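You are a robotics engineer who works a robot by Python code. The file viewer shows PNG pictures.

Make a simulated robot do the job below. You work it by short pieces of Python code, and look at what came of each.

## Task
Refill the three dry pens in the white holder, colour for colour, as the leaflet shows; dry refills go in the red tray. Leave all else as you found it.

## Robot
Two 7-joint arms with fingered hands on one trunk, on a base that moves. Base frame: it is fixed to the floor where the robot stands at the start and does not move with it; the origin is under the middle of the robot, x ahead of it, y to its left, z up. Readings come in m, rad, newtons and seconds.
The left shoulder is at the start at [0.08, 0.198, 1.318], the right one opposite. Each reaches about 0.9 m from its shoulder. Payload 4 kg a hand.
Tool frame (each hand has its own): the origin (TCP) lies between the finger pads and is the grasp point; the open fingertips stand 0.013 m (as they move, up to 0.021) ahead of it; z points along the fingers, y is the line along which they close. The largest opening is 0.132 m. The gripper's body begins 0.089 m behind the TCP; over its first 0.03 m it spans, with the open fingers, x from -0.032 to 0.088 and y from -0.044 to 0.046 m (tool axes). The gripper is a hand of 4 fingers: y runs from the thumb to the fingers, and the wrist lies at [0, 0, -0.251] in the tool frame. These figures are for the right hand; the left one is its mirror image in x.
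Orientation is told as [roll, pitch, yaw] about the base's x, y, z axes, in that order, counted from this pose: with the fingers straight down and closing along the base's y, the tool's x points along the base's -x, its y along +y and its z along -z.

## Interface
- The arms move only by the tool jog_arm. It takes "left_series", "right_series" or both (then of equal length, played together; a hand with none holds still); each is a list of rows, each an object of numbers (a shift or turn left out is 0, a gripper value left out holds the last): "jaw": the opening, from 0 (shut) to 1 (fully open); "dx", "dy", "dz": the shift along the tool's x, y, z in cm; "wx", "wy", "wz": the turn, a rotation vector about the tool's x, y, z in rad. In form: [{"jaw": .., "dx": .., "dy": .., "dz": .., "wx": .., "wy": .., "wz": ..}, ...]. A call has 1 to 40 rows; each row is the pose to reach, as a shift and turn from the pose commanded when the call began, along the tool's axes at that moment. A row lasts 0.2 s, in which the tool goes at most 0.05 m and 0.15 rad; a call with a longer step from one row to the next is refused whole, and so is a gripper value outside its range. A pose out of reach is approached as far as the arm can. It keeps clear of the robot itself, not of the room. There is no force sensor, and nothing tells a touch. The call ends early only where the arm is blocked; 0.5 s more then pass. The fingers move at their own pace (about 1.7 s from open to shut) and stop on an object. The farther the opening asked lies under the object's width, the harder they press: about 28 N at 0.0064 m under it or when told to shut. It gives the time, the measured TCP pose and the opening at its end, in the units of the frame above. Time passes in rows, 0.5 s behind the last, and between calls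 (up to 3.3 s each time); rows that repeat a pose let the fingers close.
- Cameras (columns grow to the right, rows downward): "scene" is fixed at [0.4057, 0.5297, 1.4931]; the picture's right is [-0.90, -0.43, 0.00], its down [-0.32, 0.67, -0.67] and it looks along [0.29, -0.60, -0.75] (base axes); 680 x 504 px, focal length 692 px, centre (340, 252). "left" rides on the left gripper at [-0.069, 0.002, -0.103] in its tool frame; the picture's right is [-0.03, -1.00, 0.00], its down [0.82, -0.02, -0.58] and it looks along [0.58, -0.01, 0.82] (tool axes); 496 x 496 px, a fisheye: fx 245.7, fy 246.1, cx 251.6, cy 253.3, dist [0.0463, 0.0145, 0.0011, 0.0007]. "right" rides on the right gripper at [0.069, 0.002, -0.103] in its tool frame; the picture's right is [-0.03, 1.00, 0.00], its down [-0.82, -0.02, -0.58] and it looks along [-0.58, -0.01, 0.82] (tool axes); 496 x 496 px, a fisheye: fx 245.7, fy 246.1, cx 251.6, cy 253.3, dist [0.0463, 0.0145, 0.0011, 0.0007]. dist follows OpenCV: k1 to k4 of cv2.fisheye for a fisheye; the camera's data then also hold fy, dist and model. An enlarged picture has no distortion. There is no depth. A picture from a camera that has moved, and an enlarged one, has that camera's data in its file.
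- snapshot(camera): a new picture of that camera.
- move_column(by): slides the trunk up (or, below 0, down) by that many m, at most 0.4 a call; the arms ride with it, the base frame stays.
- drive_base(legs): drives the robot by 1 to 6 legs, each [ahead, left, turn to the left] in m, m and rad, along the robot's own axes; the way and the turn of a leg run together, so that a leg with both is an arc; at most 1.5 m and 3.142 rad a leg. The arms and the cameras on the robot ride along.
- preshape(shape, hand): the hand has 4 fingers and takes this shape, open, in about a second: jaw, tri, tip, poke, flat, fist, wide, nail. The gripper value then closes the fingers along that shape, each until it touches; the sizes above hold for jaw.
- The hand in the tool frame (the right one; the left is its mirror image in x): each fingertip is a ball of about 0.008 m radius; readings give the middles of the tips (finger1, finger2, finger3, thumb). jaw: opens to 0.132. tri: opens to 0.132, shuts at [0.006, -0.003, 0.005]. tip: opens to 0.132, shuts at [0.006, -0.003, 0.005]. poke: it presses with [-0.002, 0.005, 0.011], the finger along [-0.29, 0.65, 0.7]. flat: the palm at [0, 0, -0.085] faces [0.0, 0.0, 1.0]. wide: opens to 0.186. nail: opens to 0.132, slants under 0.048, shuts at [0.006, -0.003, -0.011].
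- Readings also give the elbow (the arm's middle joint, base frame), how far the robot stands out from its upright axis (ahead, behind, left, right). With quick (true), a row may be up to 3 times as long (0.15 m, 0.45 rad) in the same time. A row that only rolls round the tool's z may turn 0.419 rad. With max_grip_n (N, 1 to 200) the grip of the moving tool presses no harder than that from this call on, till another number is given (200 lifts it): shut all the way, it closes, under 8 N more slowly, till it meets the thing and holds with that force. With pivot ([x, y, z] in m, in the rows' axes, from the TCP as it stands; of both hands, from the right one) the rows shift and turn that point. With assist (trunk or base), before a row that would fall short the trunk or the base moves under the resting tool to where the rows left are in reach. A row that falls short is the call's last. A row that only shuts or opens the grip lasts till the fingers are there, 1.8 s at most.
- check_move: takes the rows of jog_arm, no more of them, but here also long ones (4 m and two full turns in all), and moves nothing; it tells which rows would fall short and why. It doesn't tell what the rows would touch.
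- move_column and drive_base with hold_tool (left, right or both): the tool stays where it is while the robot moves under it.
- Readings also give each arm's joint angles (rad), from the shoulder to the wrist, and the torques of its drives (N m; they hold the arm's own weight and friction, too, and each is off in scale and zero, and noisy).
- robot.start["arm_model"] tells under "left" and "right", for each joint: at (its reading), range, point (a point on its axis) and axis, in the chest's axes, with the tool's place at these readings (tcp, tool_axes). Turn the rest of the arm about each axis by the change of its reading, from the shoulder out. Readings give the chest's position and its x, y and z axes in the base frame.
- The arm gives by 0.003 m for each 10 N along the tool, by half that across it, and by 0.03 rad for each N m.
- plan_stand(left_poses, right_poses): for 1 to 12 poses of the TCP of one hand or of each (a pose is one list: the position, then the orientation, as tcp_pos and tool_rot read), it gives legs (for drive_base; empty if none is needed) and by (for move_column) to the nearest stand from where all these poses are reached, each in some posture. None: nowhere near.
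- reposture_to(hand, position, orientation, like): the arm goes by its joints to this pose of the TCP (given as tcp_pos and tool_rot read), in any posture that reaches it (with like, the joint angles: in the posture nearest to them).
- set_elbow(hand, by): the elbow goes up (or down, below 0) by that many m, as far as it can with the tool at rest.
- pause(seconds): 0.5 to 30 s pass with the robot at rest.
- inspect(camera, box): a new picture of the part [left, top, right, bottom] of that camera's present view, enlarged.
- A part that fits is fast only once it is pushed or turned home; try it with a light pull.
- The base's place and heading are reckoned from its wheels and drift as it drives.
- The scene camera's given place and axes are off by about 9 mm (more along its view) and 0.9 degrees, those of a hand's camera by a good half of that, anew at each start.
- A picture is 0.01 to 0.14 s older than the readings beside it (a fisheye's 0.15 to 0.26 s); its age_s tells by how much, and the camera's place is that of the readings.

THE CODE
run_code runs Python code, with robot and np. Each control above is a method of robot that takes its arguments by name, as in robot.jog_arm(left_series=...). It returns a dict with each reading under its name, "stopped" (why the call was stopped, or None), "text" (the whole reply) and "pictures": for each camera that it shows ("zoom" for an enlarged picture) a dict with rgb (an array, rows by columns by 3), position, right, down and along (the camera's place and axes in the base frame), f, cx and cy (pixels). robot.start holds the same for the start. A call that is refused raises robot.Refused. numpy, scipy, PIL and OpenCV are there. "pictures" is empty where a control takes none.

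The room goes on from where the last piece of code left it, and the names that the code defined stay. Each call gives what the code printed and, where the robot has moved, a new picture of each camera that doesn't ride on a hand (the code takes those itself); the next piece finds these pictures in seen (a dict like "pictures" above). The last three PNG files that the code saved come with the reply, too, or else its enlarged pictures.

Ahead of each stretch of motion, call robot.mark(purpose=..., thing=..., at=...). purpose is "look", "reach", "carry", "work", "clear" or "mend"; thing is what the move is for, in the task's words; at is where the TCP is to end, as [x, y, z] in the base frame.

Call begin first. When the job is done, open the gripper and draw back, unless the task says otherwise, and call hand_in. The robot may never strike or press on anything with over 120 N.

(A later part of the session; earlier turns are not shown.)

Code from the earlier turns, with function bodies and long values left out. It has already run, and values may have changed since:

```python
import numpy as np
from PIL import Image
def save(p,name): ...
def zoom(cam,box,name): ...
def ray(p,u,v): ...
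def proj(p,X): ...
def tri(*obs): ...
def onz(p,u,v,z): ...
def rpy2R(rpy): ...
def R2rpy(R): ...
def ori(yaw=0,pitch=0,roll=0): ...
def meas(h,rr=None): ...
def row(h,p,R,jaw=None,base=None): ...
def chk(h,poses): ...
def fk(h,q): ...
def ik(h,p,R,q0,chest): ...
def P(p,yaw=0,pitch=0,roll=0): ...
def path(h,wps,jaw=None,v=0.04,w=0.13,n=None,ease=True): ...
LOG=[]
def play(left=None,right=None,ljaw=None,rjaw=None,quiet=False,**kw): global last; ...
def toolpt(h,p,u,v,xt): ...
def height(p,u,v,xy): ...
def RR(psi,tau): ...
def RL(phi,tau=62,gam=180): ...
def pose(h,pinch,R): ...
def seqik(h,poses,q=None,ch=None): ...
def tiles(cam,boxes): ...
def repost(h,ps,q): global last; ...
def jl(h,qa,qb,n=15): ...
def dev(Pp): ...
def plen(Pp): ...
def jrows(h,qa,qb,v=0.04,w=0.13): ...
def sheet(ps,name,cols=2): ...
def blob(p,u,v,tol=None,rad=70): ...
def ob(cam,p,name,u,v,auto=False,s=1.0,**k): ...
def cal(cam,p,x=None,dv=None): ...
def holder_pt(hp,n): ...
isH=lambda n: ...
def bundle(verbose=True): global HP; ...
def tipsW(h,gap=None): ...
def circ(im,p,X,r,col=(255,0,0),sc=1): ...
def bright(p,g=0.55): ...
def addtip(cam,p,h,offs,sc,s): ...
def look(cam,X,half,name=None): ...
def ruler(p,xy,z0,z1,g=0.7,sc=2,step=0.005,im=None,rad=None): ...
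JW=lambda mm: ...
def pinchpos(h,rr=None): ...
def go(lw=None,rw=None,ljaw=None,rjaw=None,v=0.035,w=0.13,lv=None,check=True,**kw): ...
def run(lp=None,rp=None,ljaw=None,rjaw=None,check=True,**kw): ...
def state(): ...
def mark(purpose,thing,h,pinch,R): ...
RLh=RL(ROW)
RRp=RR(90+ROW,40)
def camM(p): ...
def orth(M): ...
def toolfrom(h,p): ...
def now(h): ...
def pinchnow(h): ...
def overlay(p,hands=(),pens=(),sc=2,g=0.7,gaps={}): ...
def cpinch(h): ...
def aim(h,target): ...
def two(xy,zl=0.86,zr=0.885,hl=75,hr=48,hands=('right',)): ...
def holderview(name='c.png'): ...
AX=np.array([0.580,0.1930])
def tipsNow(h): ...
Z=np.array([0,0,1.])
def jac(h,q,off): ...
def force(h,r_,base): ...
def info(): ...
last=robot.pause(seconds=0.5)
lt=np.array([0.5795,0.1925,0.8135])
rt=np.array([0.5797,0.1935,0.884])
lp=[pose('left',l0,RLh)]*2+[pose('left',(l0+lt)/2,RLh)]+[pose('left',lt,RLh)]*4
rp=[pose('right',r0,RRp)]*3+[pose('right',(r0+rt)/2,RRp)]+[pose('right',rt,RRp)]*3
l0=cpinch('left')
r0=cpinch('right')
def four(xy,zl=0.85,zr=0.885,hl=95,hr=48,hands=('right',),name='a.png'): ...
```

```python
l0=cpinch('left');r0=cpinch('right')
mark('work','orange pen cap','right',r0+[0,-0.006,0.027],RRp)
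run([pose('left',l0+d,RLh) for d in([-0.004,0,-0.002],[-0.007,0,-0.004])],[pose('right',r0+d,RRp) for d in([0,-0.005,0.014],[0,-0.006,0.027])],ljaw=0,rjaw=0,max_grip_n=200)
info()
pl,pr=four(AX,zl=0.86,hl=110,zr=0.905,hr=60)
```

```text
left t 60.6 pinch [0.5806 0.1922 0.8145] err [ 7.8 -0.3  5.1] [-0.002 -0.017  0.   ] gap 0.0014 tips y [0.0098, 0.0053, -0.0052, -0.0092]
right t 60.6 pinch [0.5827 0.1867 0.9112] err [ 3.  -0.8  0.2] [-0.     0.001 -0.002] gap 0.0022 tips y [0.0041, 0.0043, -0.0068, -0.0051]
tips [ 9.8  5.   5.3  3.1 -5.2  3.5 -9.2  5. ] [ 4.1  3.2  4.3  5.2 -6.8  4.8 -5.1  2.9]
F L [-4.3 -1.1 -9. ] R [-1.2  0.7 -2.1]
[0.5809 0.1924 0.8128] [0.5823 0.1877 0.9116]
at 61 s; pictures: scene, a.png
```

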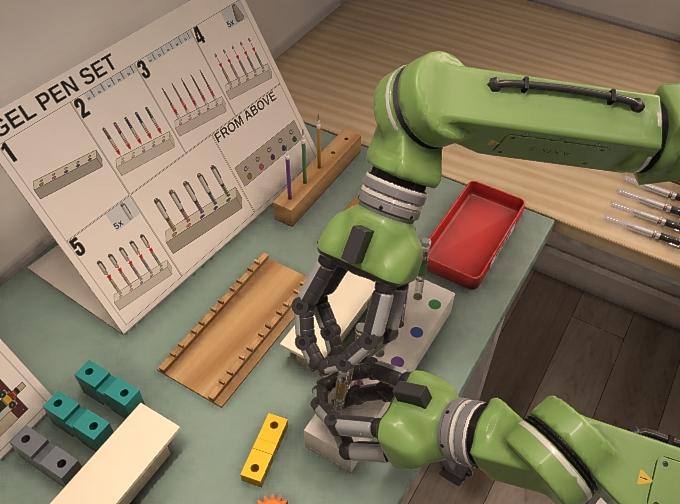

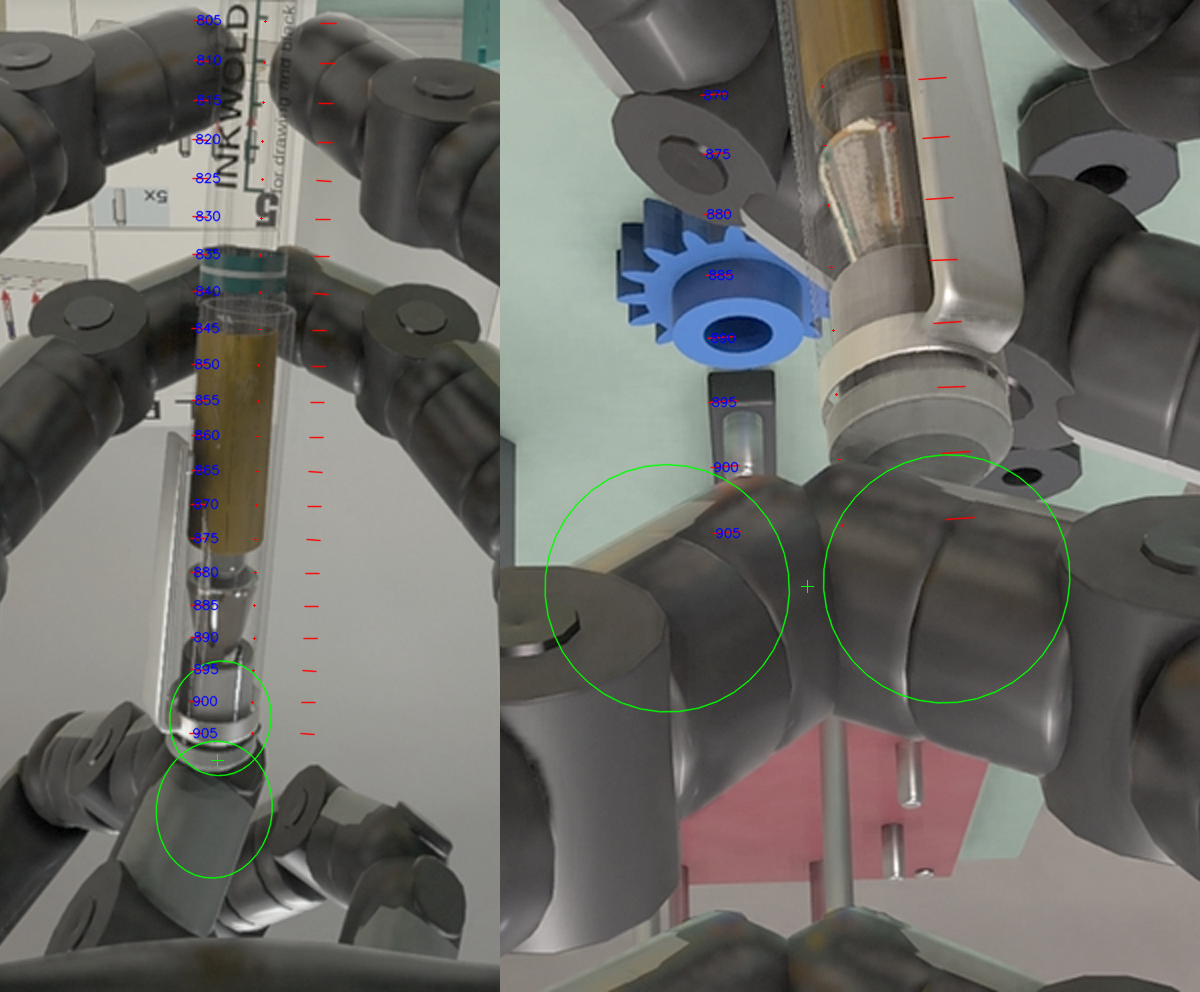

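```python
p1=look('left',[0.578,0.190,0.845],42);p2=look('left',[0.576,0.188,0.885],42)
Image.fromarray(np.hstack([overlay(p1,g=0.8),overlay(p2,g=0.8)])).save('a.png')
p3=look('right',[0.577,0.189,0.865],55)
Image.fromarray(overlay(p3,g=0.8)).save('b.png')
```

```text
at 61 s; pictures: a.png, b.png
```

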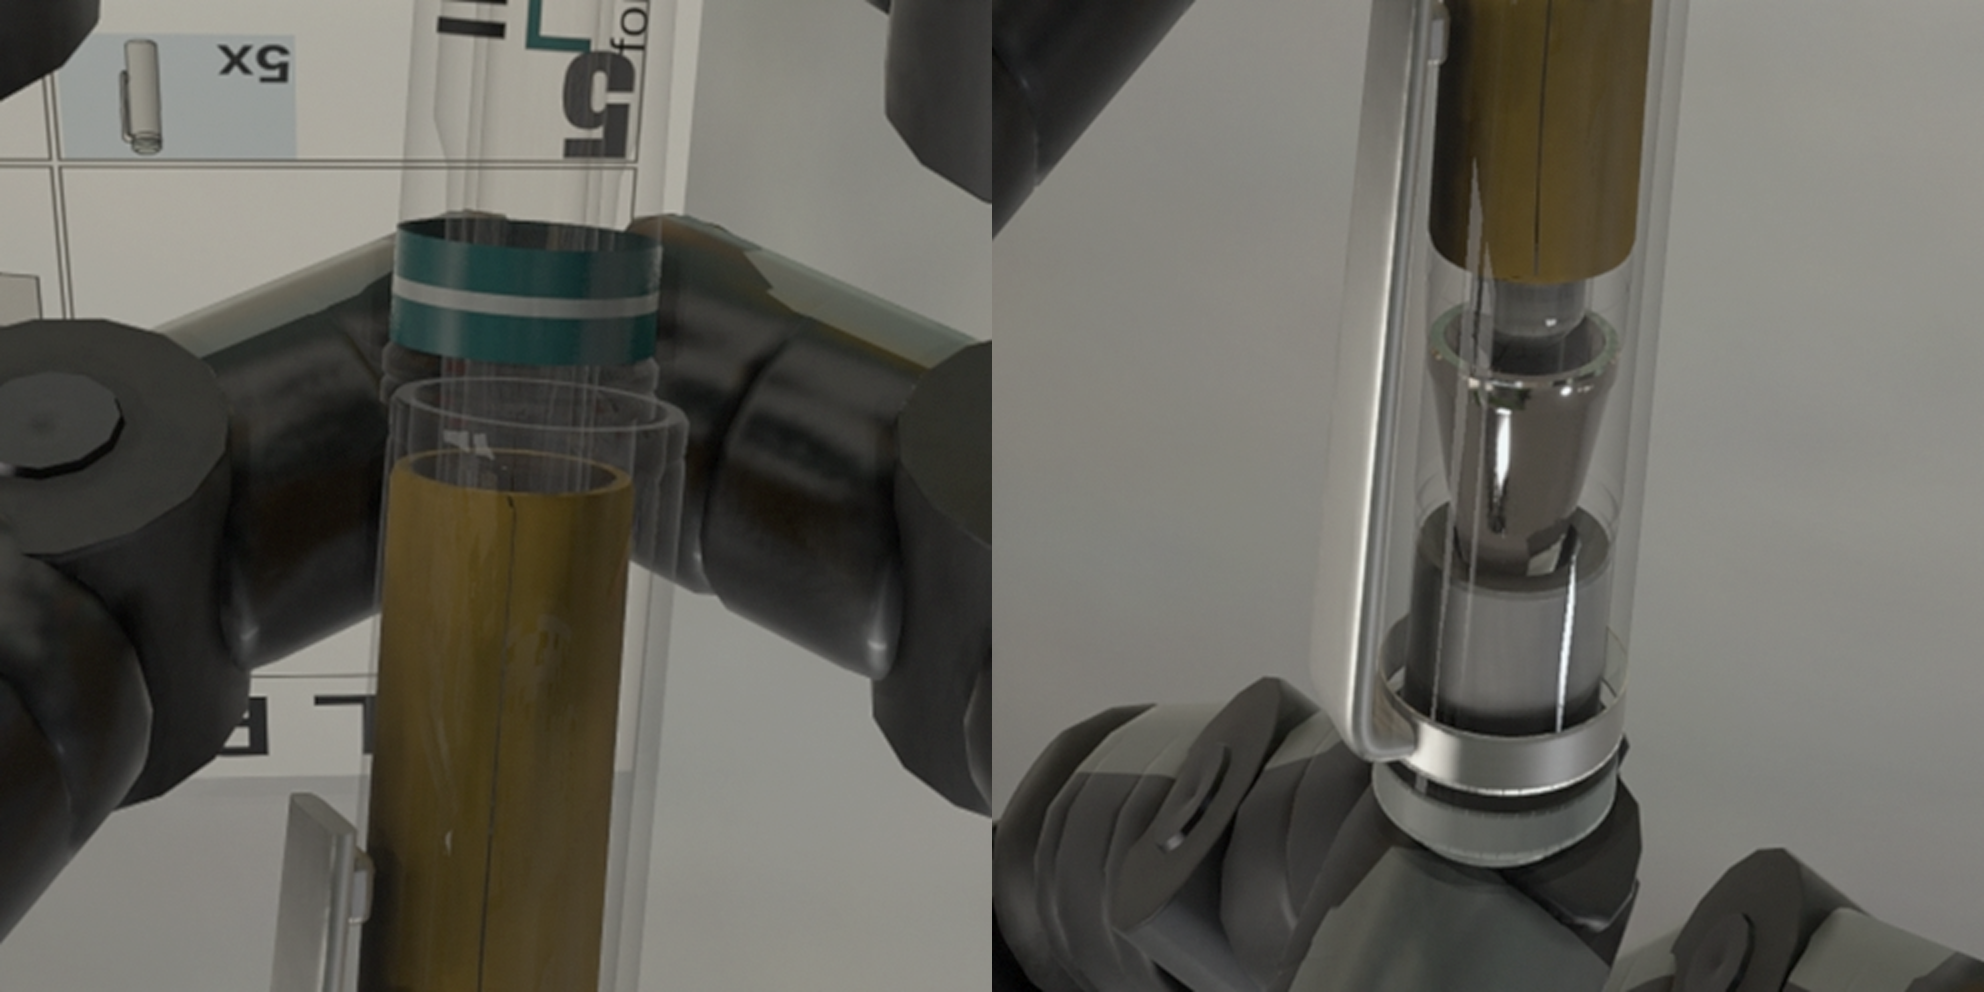

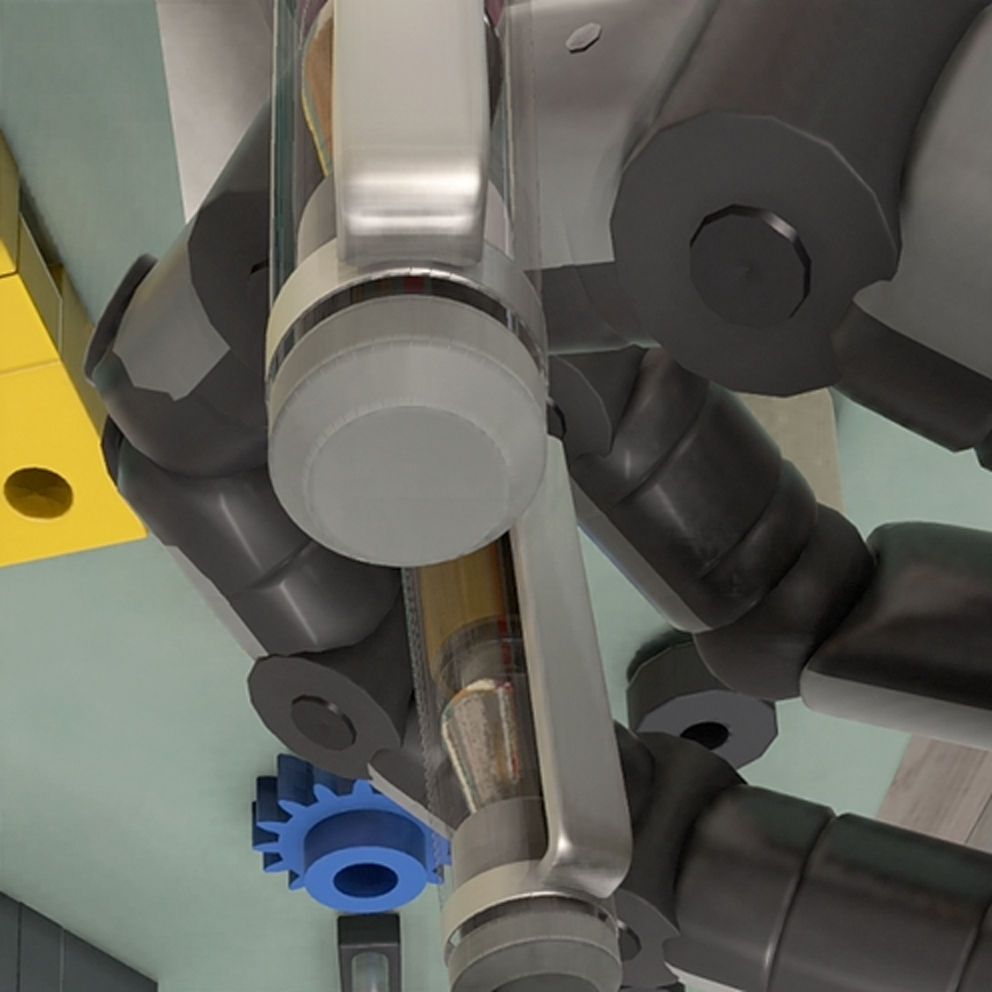

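```python
l0=cpinch('left');r0=cpinch('right')
lt=np.array([0.5795,0.1925,0.8135]);rt=np.array([0.5795,0.1928,0.886])
mark('reach','orange pen cap','right',rt,RRp)
rp=[pose('right',[0.579,0.189,0.915],RRp)]*3+[pose('right',[0.579,0.191,0.903],RRp),pose('right',[0.579,0.1925,0.892],RRp)]+[pose('right',rt,RRp)]*2
run([pose('left',lt,RLh)]*7,rp,ljaw=[JW(18)]*4+[JW(13.5)]*3,rjaw=[JW(24)]*5+[JW(17)]*2,max_grip_n=3)
info()
pl,pr=four(AX)
p1=look('left',[0.579,0.192,0.845],42);Image.fromarray(overlay(p1,g=0.8)).save('b.png')
```

```text
left t 62.6 pinch [0.5789 0.1935 0.8144] err [-0.6  1.   0.9] [-0.002 -0.001  0.003] gap 0.0122 tips y [0.0142, 0.014, -0.0142, -0.0154]
right t 62.6 pinch [0.579  0.1927 0.8857] err [-0.5 -0.  -0.3] [-0.001  0.    -0.002] gap 0.0169 tips y [0.0149, 0.0167, -0.0152, -0.0164]
tips [ 14.2   5.2  14.    4.8 -14.2   4.9 -15.4   4.5] [ 14.9   5.   16.7   4.8 -15.2   4.4 -16.4   4.9]
F L [ 0.6  0.  -0. ] R [ 0.   0.3 -0.2]
[0.5798 0.1941 0.8135] [0.5802 0.1929 0.8869]
at 63 s; pictures: scene, a.png, b.png
```

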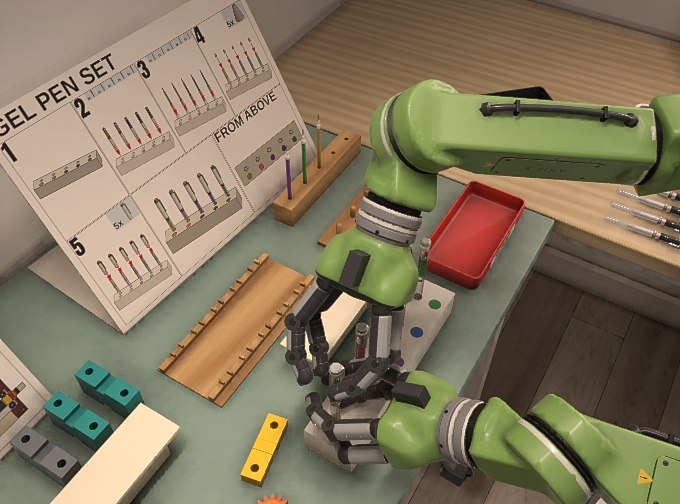

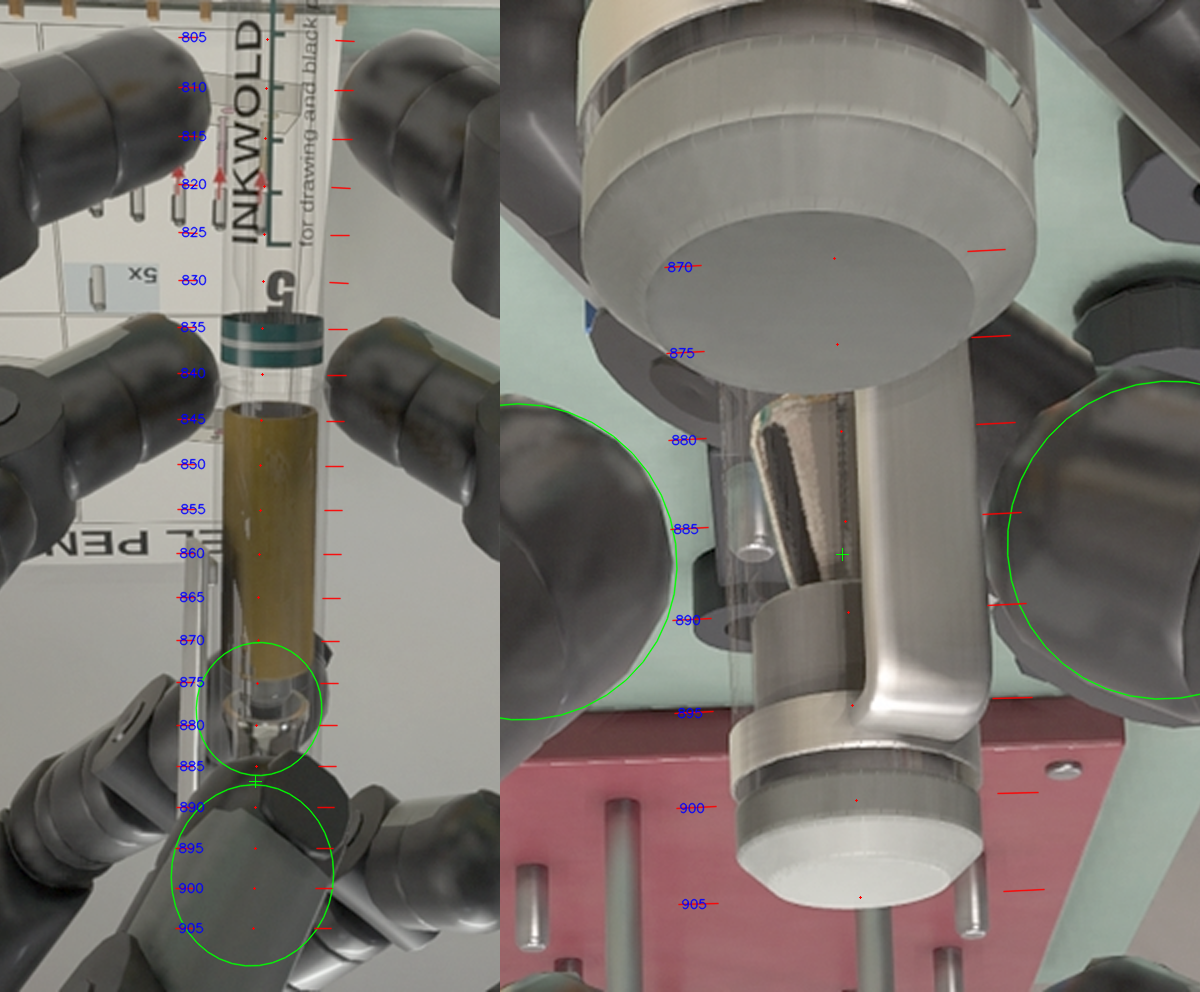

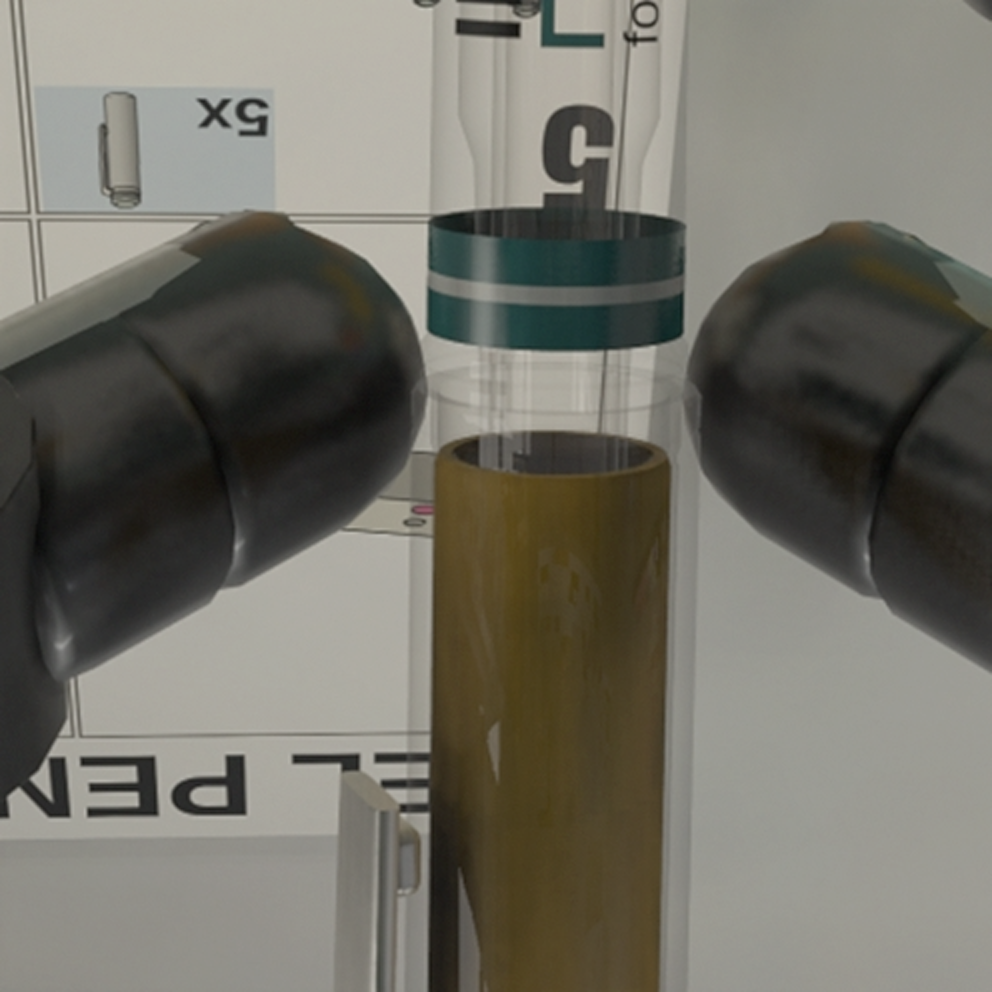

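```python
r0=cpinch('right')+[-0.001,0.0012,0]
mark('work','orange pen cap','right',r0+Z*0.008,RRp)
run(None,[pose('right',r0,RRp)]*3+[pose('right',r0+Z*z,RRp) for z in(0.004,0.008)],rjaw=[JW(17),0,0,0,0],max_grip_n=3)
info()
pl,pr=four(AX,zr=0.89)
```

```text
left t 64.3 pinch [0.5788 0.1934 0.8145] err [-0.7  0.9  1. ] [-0.002 -0.001  0.003] gap 0.0122 tips y [0.0142, 0.014, -0.0142, -0.0154]
right t 64.3 pinch [0.5779 0.193  0.8928] err [-0.6 -0.9 -1.2] [-0.004  0.001 -0.001] gap 0.0035 tips y [0.0138, 0.0061, -0.0075, -0.0111]
tips [ 14.2   5.2  14.    4.8 -14.2   4.9 -15.4   4.5] [ 13.8   4.7   6.1   5.4  -7.5   5.1 -11.1   4.8]
F L [ 1.  -0.1 -0.3] R [-1.  -0.4  1.1]
[0.5798 0.194  0.8135] [0.5787 0.1934 0.8944]
at 64 s; pictures: scene, a.png
```

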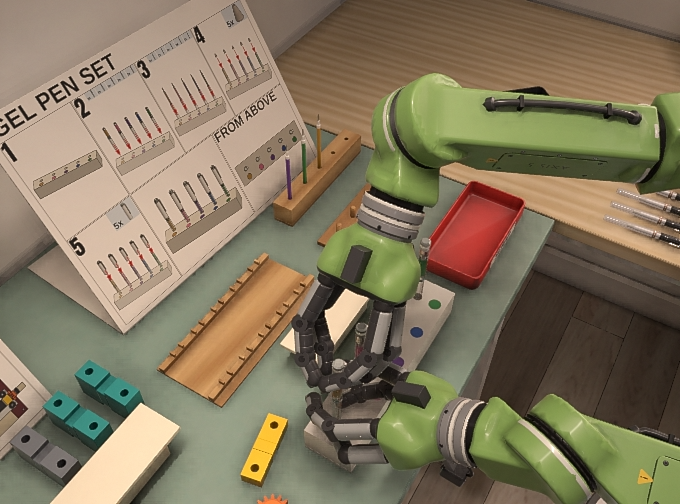

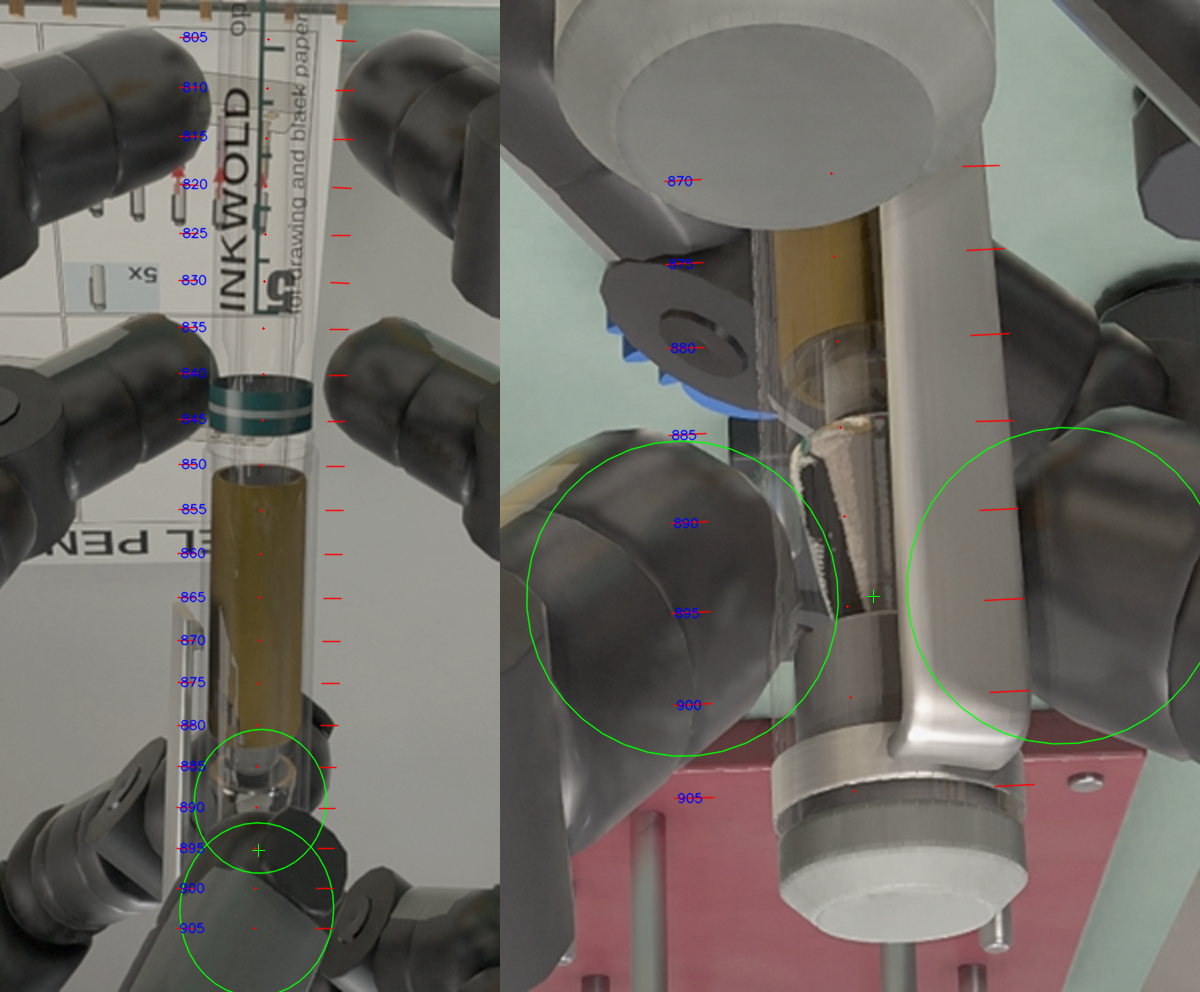

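```python
r0=cpinch('right')
mark('mend','orange pen','right',r0-Z*0.027,RRp)
run(None,[pose('right',r0-Z*z,RRp) for z in(0.002,0.004,0.007,0.017,0.027)],rjaw=0,max_grip_n=200)
info();print(last['right_joint torques'])
pl,pr=four(AX,zr=0.885)
```

```text
left t 65.8 pinch [0.5793 0.1934 0.8141] err [-0.2  0.9  0.6] [-0.002 -0.001  0.003] gap 0.0129 tips y [0.0149, 0.014, -0.0142, -0.0154]
right t 65.8 pinch [0.5788 0.1979 0.8679] err [0.3 3.9 0.9] [0.004 0.    0.   ] gap 0.0002 tips y [0.0046, 0.0051, -0.0056, -0.0076]
tips [ 14.9   4.6  14.    4.8 -14.2   4.9 -15.4   4.5] [ 4.6  5.2  5.1  5.1 -5.6  4.4 -7.6  3.8]
F L [-3.5  1.2  2.2] R [ 0.2 -8.1 -1.2]
[0.5801 0.1943 0.8131] [0.5798 0.1999 0.869 ]
[3.73, 17.14, 11.34, 5.77, -1.09, -0.72, -0.08]
at 66 s; pictures: scene, a.png
```

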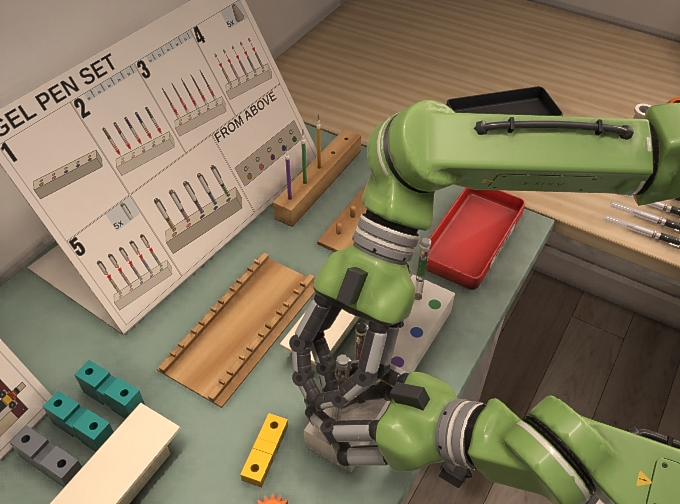

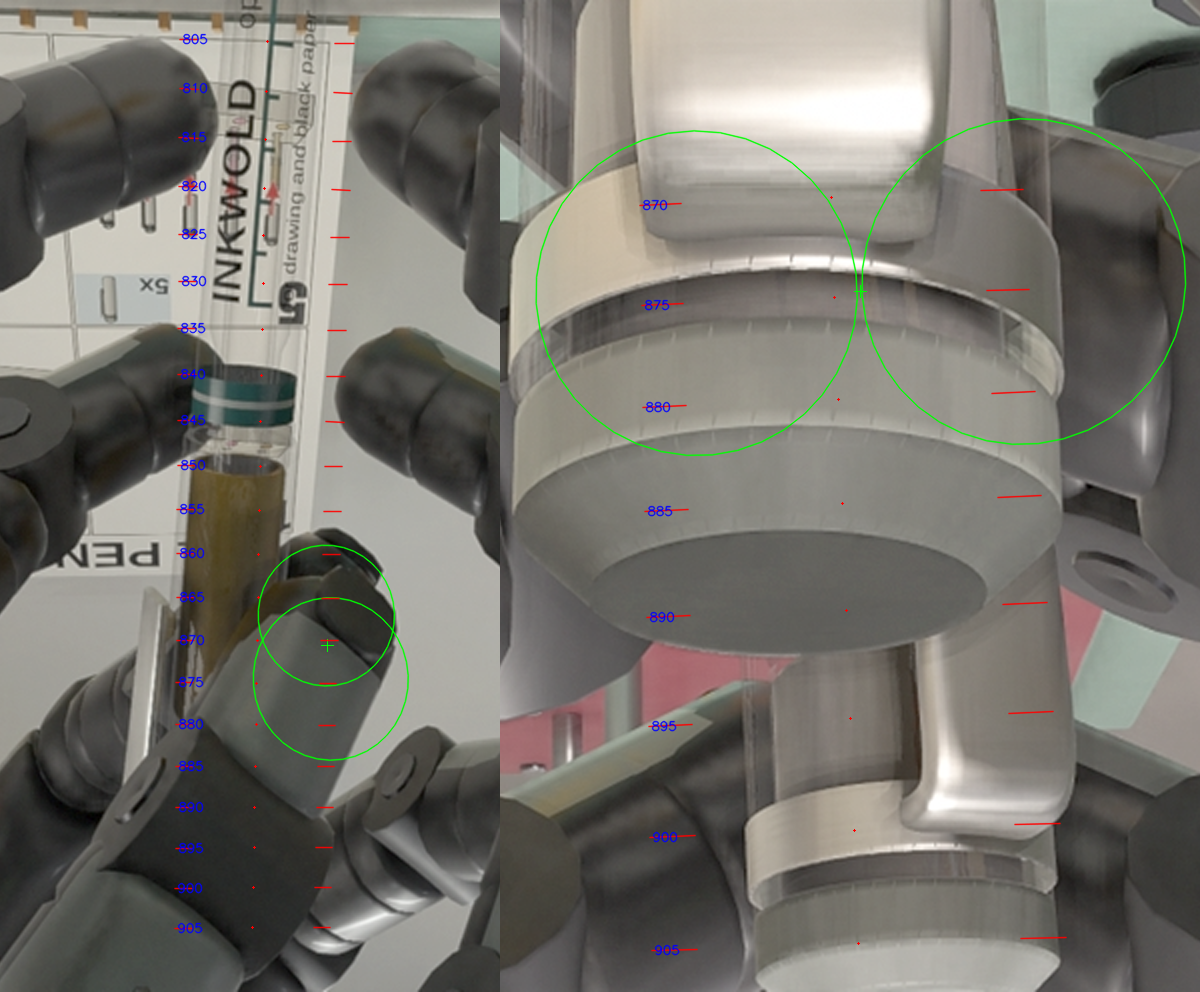

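```python
r0=cpinch('right');l0=cpinch('left')
RH=RR(78,24)
mark('mend','orange pen cap clip','right',[0.576,0.172,0.875],RH)
rp=[pose('right',r0+[0,0.002,0],RRp)]*3+path('right',[pose('right',[0.579,0.183,0.876],RRp),pose('right',[0.5755,0.171,0.876],RH)],v=0.012,w=0.08)
lp=[pose('left',l0,RLh)]*3+path('left',[pose('left',[0.515,0.198,0.822],RLh)],v=0.018)
run(lp,rp,ljaw=JW(18),rjaw=JW(22))
info()
pl,pr=four(AX,zl=0.86,hl=70,zr=0.87,hr=70)
```

```text
left t 69.0 pinch [0.5142 0.1972 0.8218] err [-0.8 -0.8 -0.2] [-0.002 -0.001  0.003] gap 0.0172 tips y [0.0169, 0.0168, -0.0168, -0.0171]
right t 69.0 pinch [0.5751 0.1707 0.8768] err [-0.3 -0.3  0.8] [ 0.001 -0.    -0.004] gap 0.0209 tips y [0.0193, 0.0186, -0.0187, -0.02]
tips [ 16.9   6.5  16.8   5.  -16.8   5.3 -17.1   5.4] [ 19.3   6.5  18.6   5.4 -18.7   5.2 -20.    5.4]
F L [-3.5  0.3  1. ] R [ 0.  -0.7  0.1]
[0.5151 0.1977 0.8222] [0.5751 0.1715 0.8773]
at 69 s; pictures: scene, a.png
```

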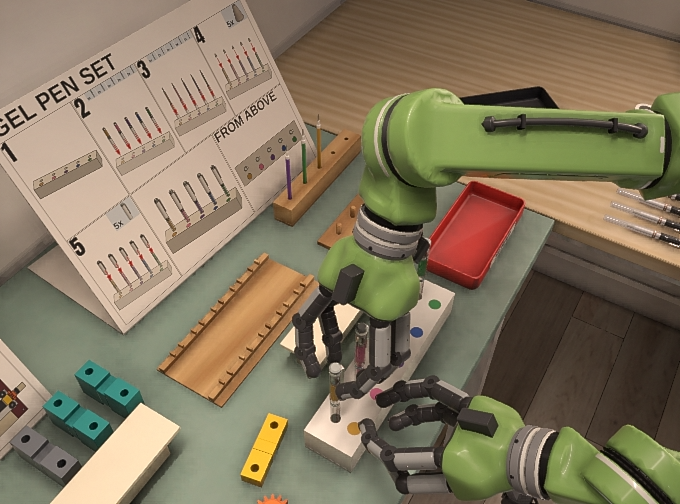

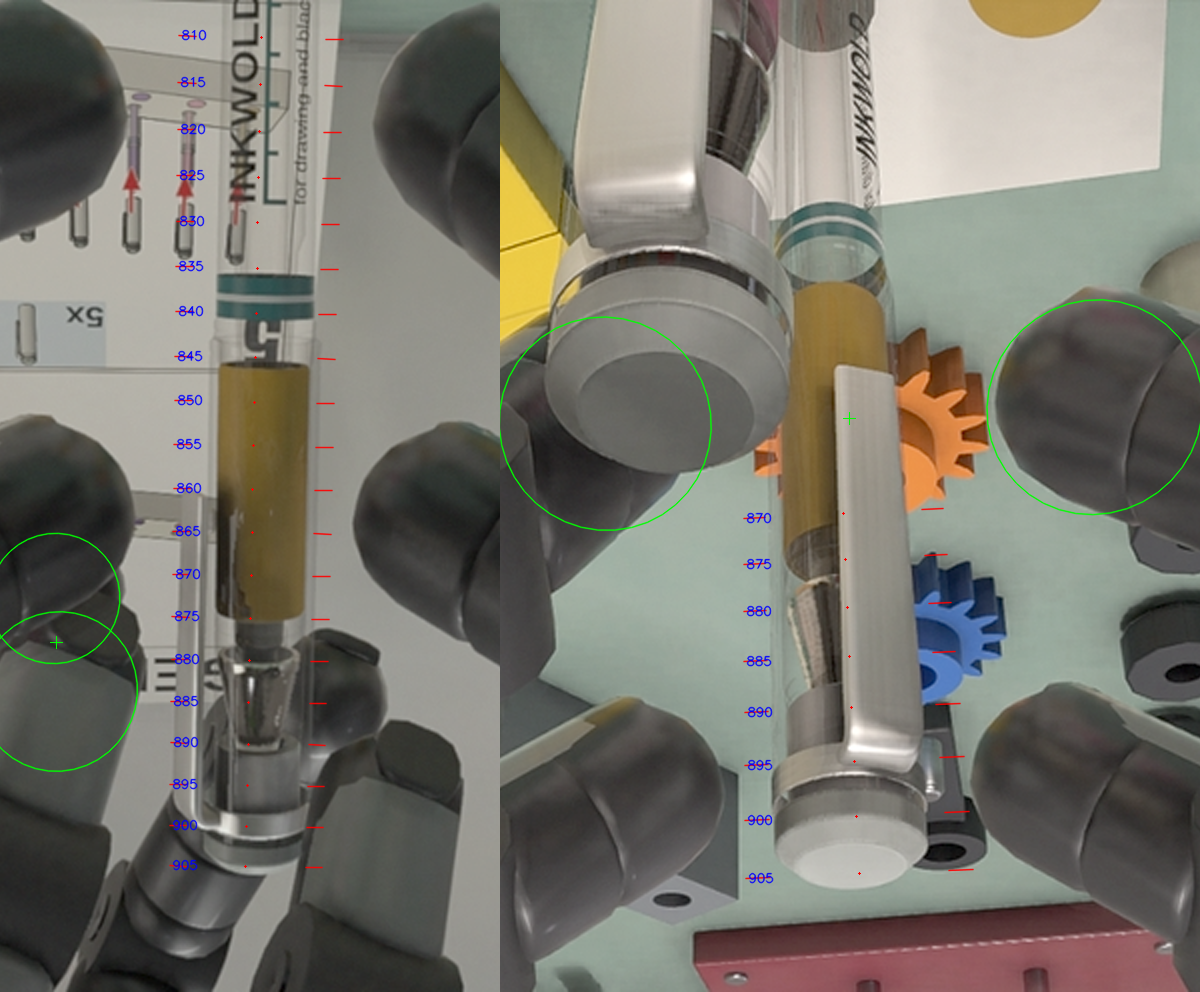

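```python
AX=np.array([0.5803,0.1936])
RH=RR(70,24)
def dirv(a): return np.array([np.cos(np.radians(a)),np.sin(np.radians(a)),0])
hk=np.r_[AX,0.8495]-0.0155*dirv(64)
mark('reach','orange pen cap clip','right',hk,RH)
rp=path('right',[pose('right',hk+[0,-0.002,0.012],RH),pose('right',hk,RH)],v=0.008,w=0.08)
run(None,rp+[rp[-1]],rjaw=[JW(22)]*len(rp)+[0],max_grip_n=200)
info()
pl,pr=four(AX,zl=0.855,hl=70,zr=0.86,hr=60)
```

```text
left t 71.4 pinch [0.5143 0.1972 0.8218] err [-0.7 -0.8 -0.2] [-0.002 -0.001  0.003] gap 0.017 tips y [0.0169, 0.0168, -0.0168, -0.0171]
right t 71.4 pinch [0.5732 0.1795 0.8502] err [-0.3 -0.2  0.7] [ 0.001 -0.003 -0.002] gap 0.0 tips y [0.0063, 0.0055, -0.0059, -0.005]
tips [ 16.9   6.5  16.8   5.  -16.8   5.3 -17.1   5.4] [ 6.3  5.8  5.5  5.8 -5.9  4.9 -5.   5.6]
F L [-6.2  0.3  2.7] R [-0.  -0.8  0.3]
[0.5152 0.1978 0.8222] [0.5742 0.18   0.8505]
at 72 s; pictures: scene, a.png
```

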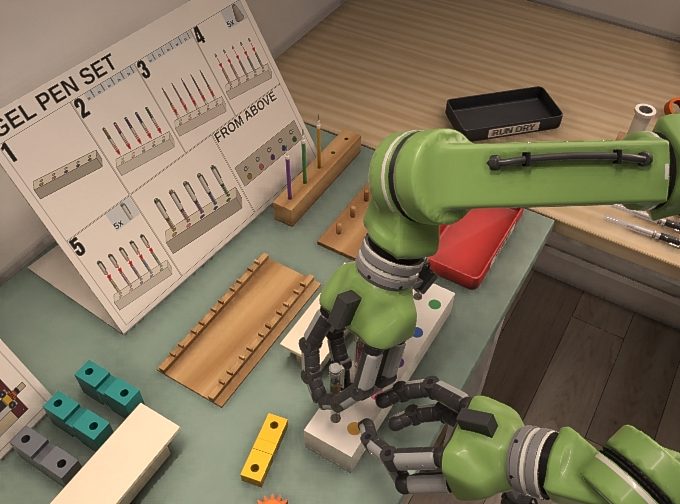

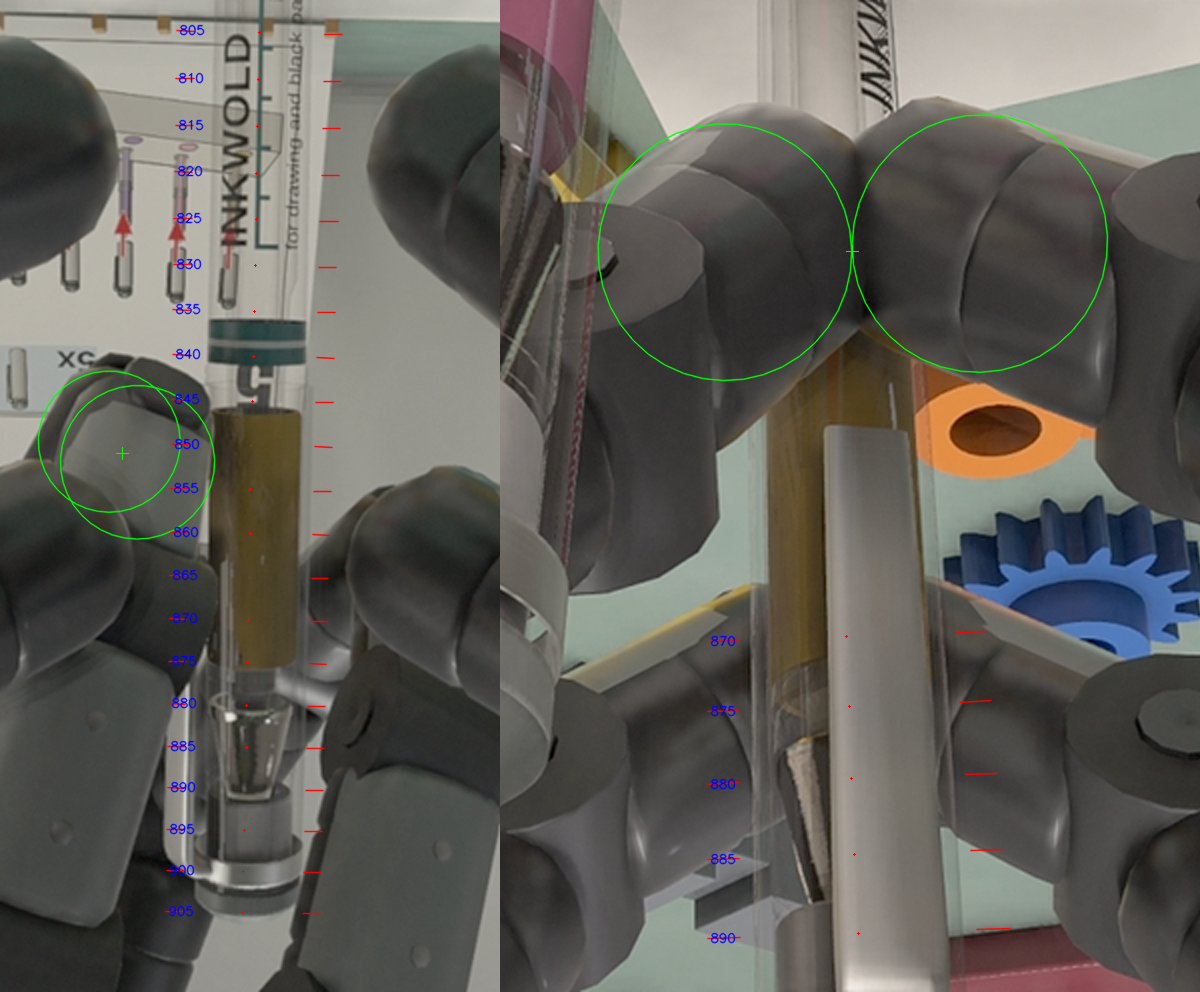

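```python
BR=np.mean([LOG[-1]['right_joint torques'],LOG[-2]['right_joint torques']],0);print(BR)
h0=cpinch('right');D=dirv(67)
mark('work','orange pen cap','right',h0+D*0.016+Z*0.01,RH)
run(None,[pose('right',h0+D*a+Z*b,RH) for a,b in((0.005,0),(0.010,0.001),(0.014,0.003),(0.015,0.006),(0.0155,0.010))])
info()
pl,pr=four(AX+D[:2]*0.006,zl=0.85,hl=75,zr=0.86,hr=60)
```

```text
[-0.15  19.305 12.9    7.02   0.405  0.305 -0.05 ]
left t 73.0 pinch [0.5155 0.1968 0.822 ] err [ 0.5 -1.2 -0. ] [-0.001 -0.001 -0.002] gap 0.017 tips y [0.0169, 0.0168, -0.0168, -0.0171]
right t 73.0 pinch [0.5773 0.1879 0.854 ] err [-2.2 -5.9 -5.8] [-0.016  0.007 -0.001] gap 0.0 tips y [0.0047, 0.0038, -0.005, -0.0008]
tips [ 16.9   6.5  16.8   5.  -16.8   5.3 -17.1   5.4] [ 4.7  5.5  3.8  5.  -5.   3.  -0.8  3.7]
F L [-8.9 -0.   4.8] R [ 3.7 10.3  5.9]
[0.5146 0.1964 0.8223] [0.5765 0.1881 0.8543]
at 73 s; pictures: scene, a.png
```

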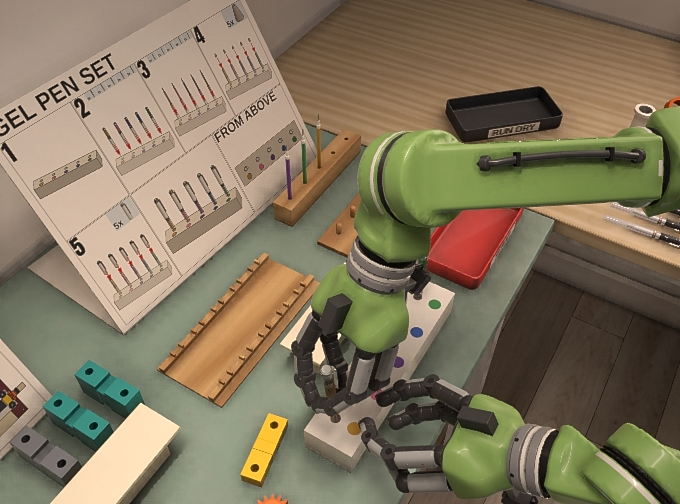

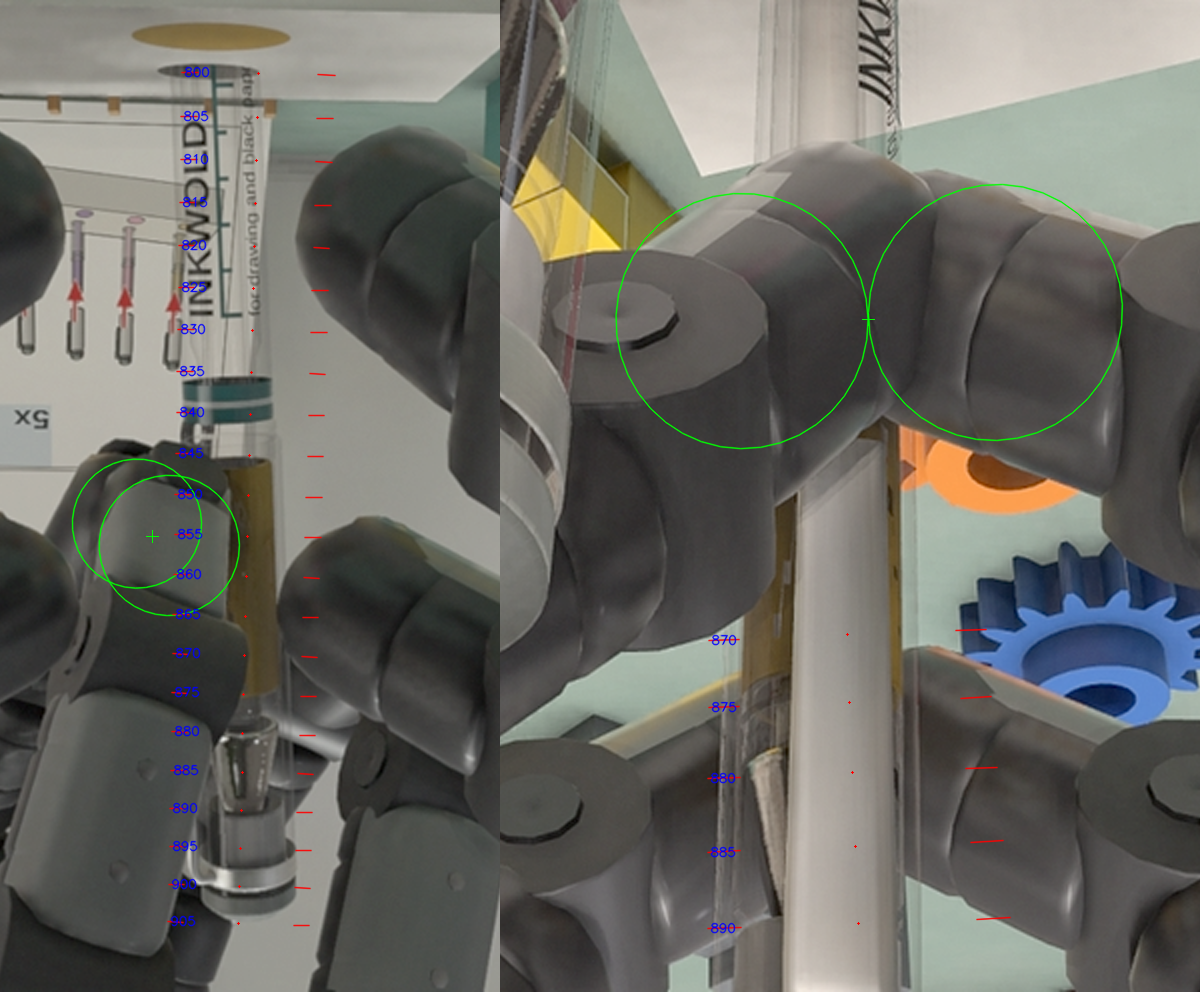

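```python
run(None,[pose('right',h0+D*a+Z*b,RH) for a,b in((0.017,0.014),(0.0185,0.018))])
info()
pl,pr=four(AX+D[:2]*0.006,zl=0.85,hl=75,zr=0.865,hr=60)
```

```text
left t 73.9 pinch [0.5144 0.1949 0.822 ] err [-0.6 -3.1 -0. ] [-0.001 -0.002 -0.001] gap 0.017 tips y [0.0169, 0.0168, -0.0168, -0.0171]
right t 73.9 pinch [0.5755 0.1912 0.864 ] err [-5.1 -5.3 -3.7] [-0.012  0.008 -0.002] gap 0.0 tips y [0.0058, 0.0038, -0.005, 0.0002]
tips [ 16.9   6.5  16.8   5.  -16.8   5.3 -17.1   5.4] [ 5.8  6.3  3.8  5.  -5.   3.   0.2  3.4]
F L [-3.9 -0.1  1.3] R [ 7.2 11.5  4. ]
[0.5143 0.195  0.8228] [0.5768 0.1911 0.8635]
at 74 s; pictures: scene, a.png
```

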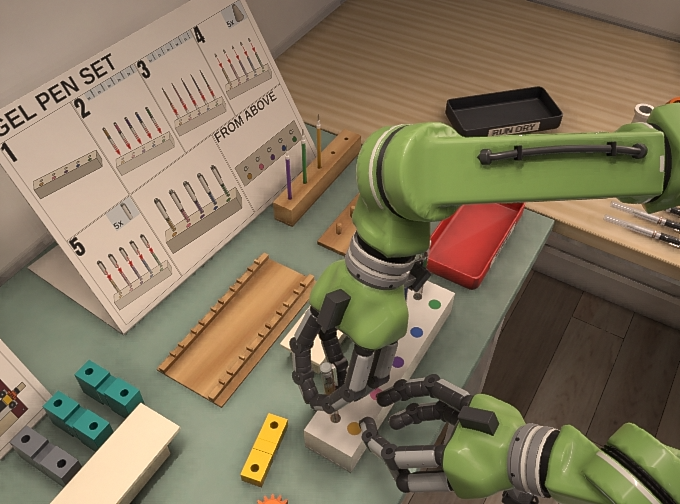

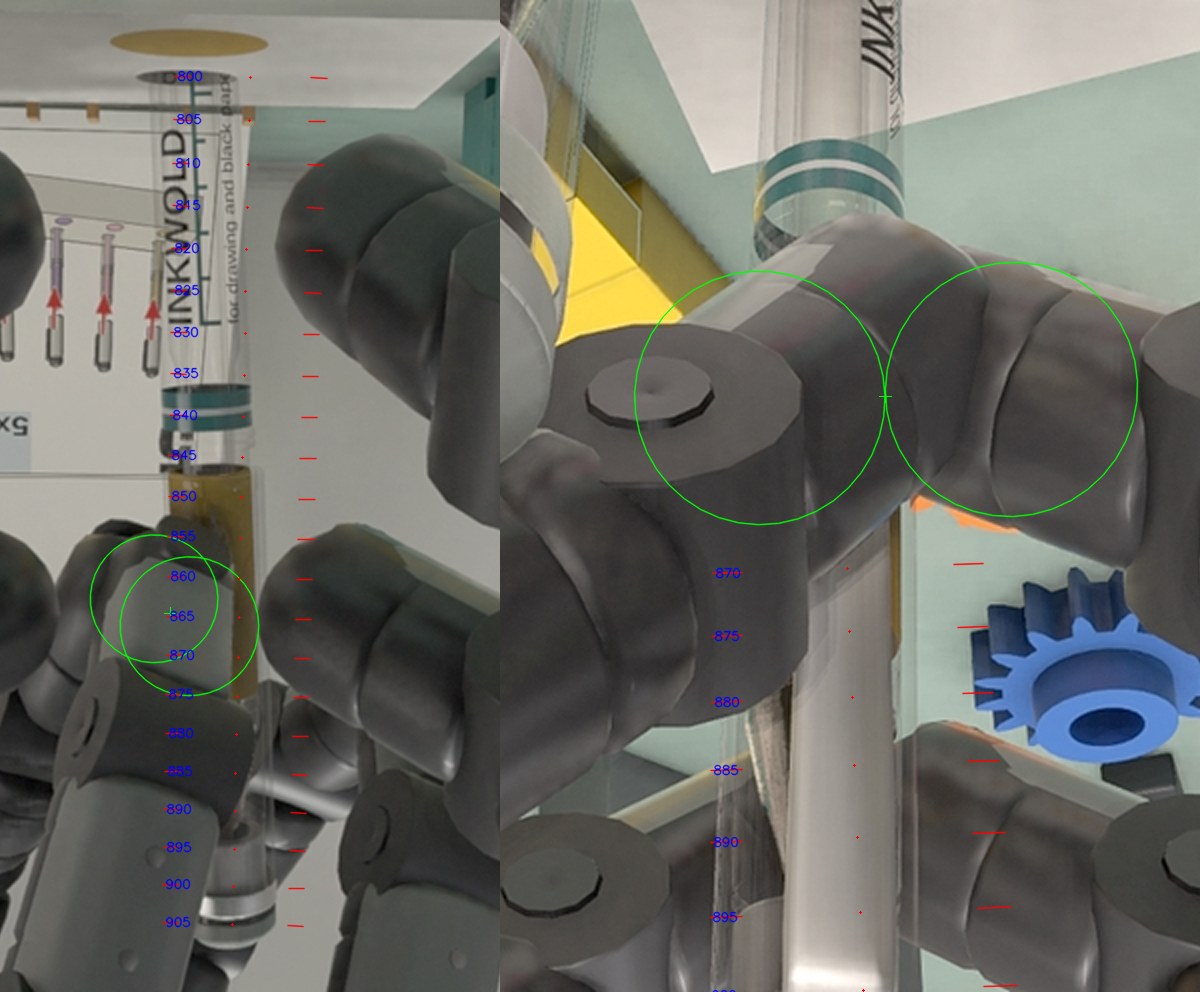

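```python
xy=AX+D[:2]*0.005
p1=look('left',[*xy,0.845],42);p2=look('left',[*xy,0.89],42)
Image.fromarray(np.hstack([overlay(p1,[],[(xy,0.83,0.87)],g=0.8)[:,200:800],overlay(p2,[],[(xy,0.87,0.915)],g=0.8)[:,200:800]])).save('a.png')
```

```text
at 74 s; pictures: a.png
```

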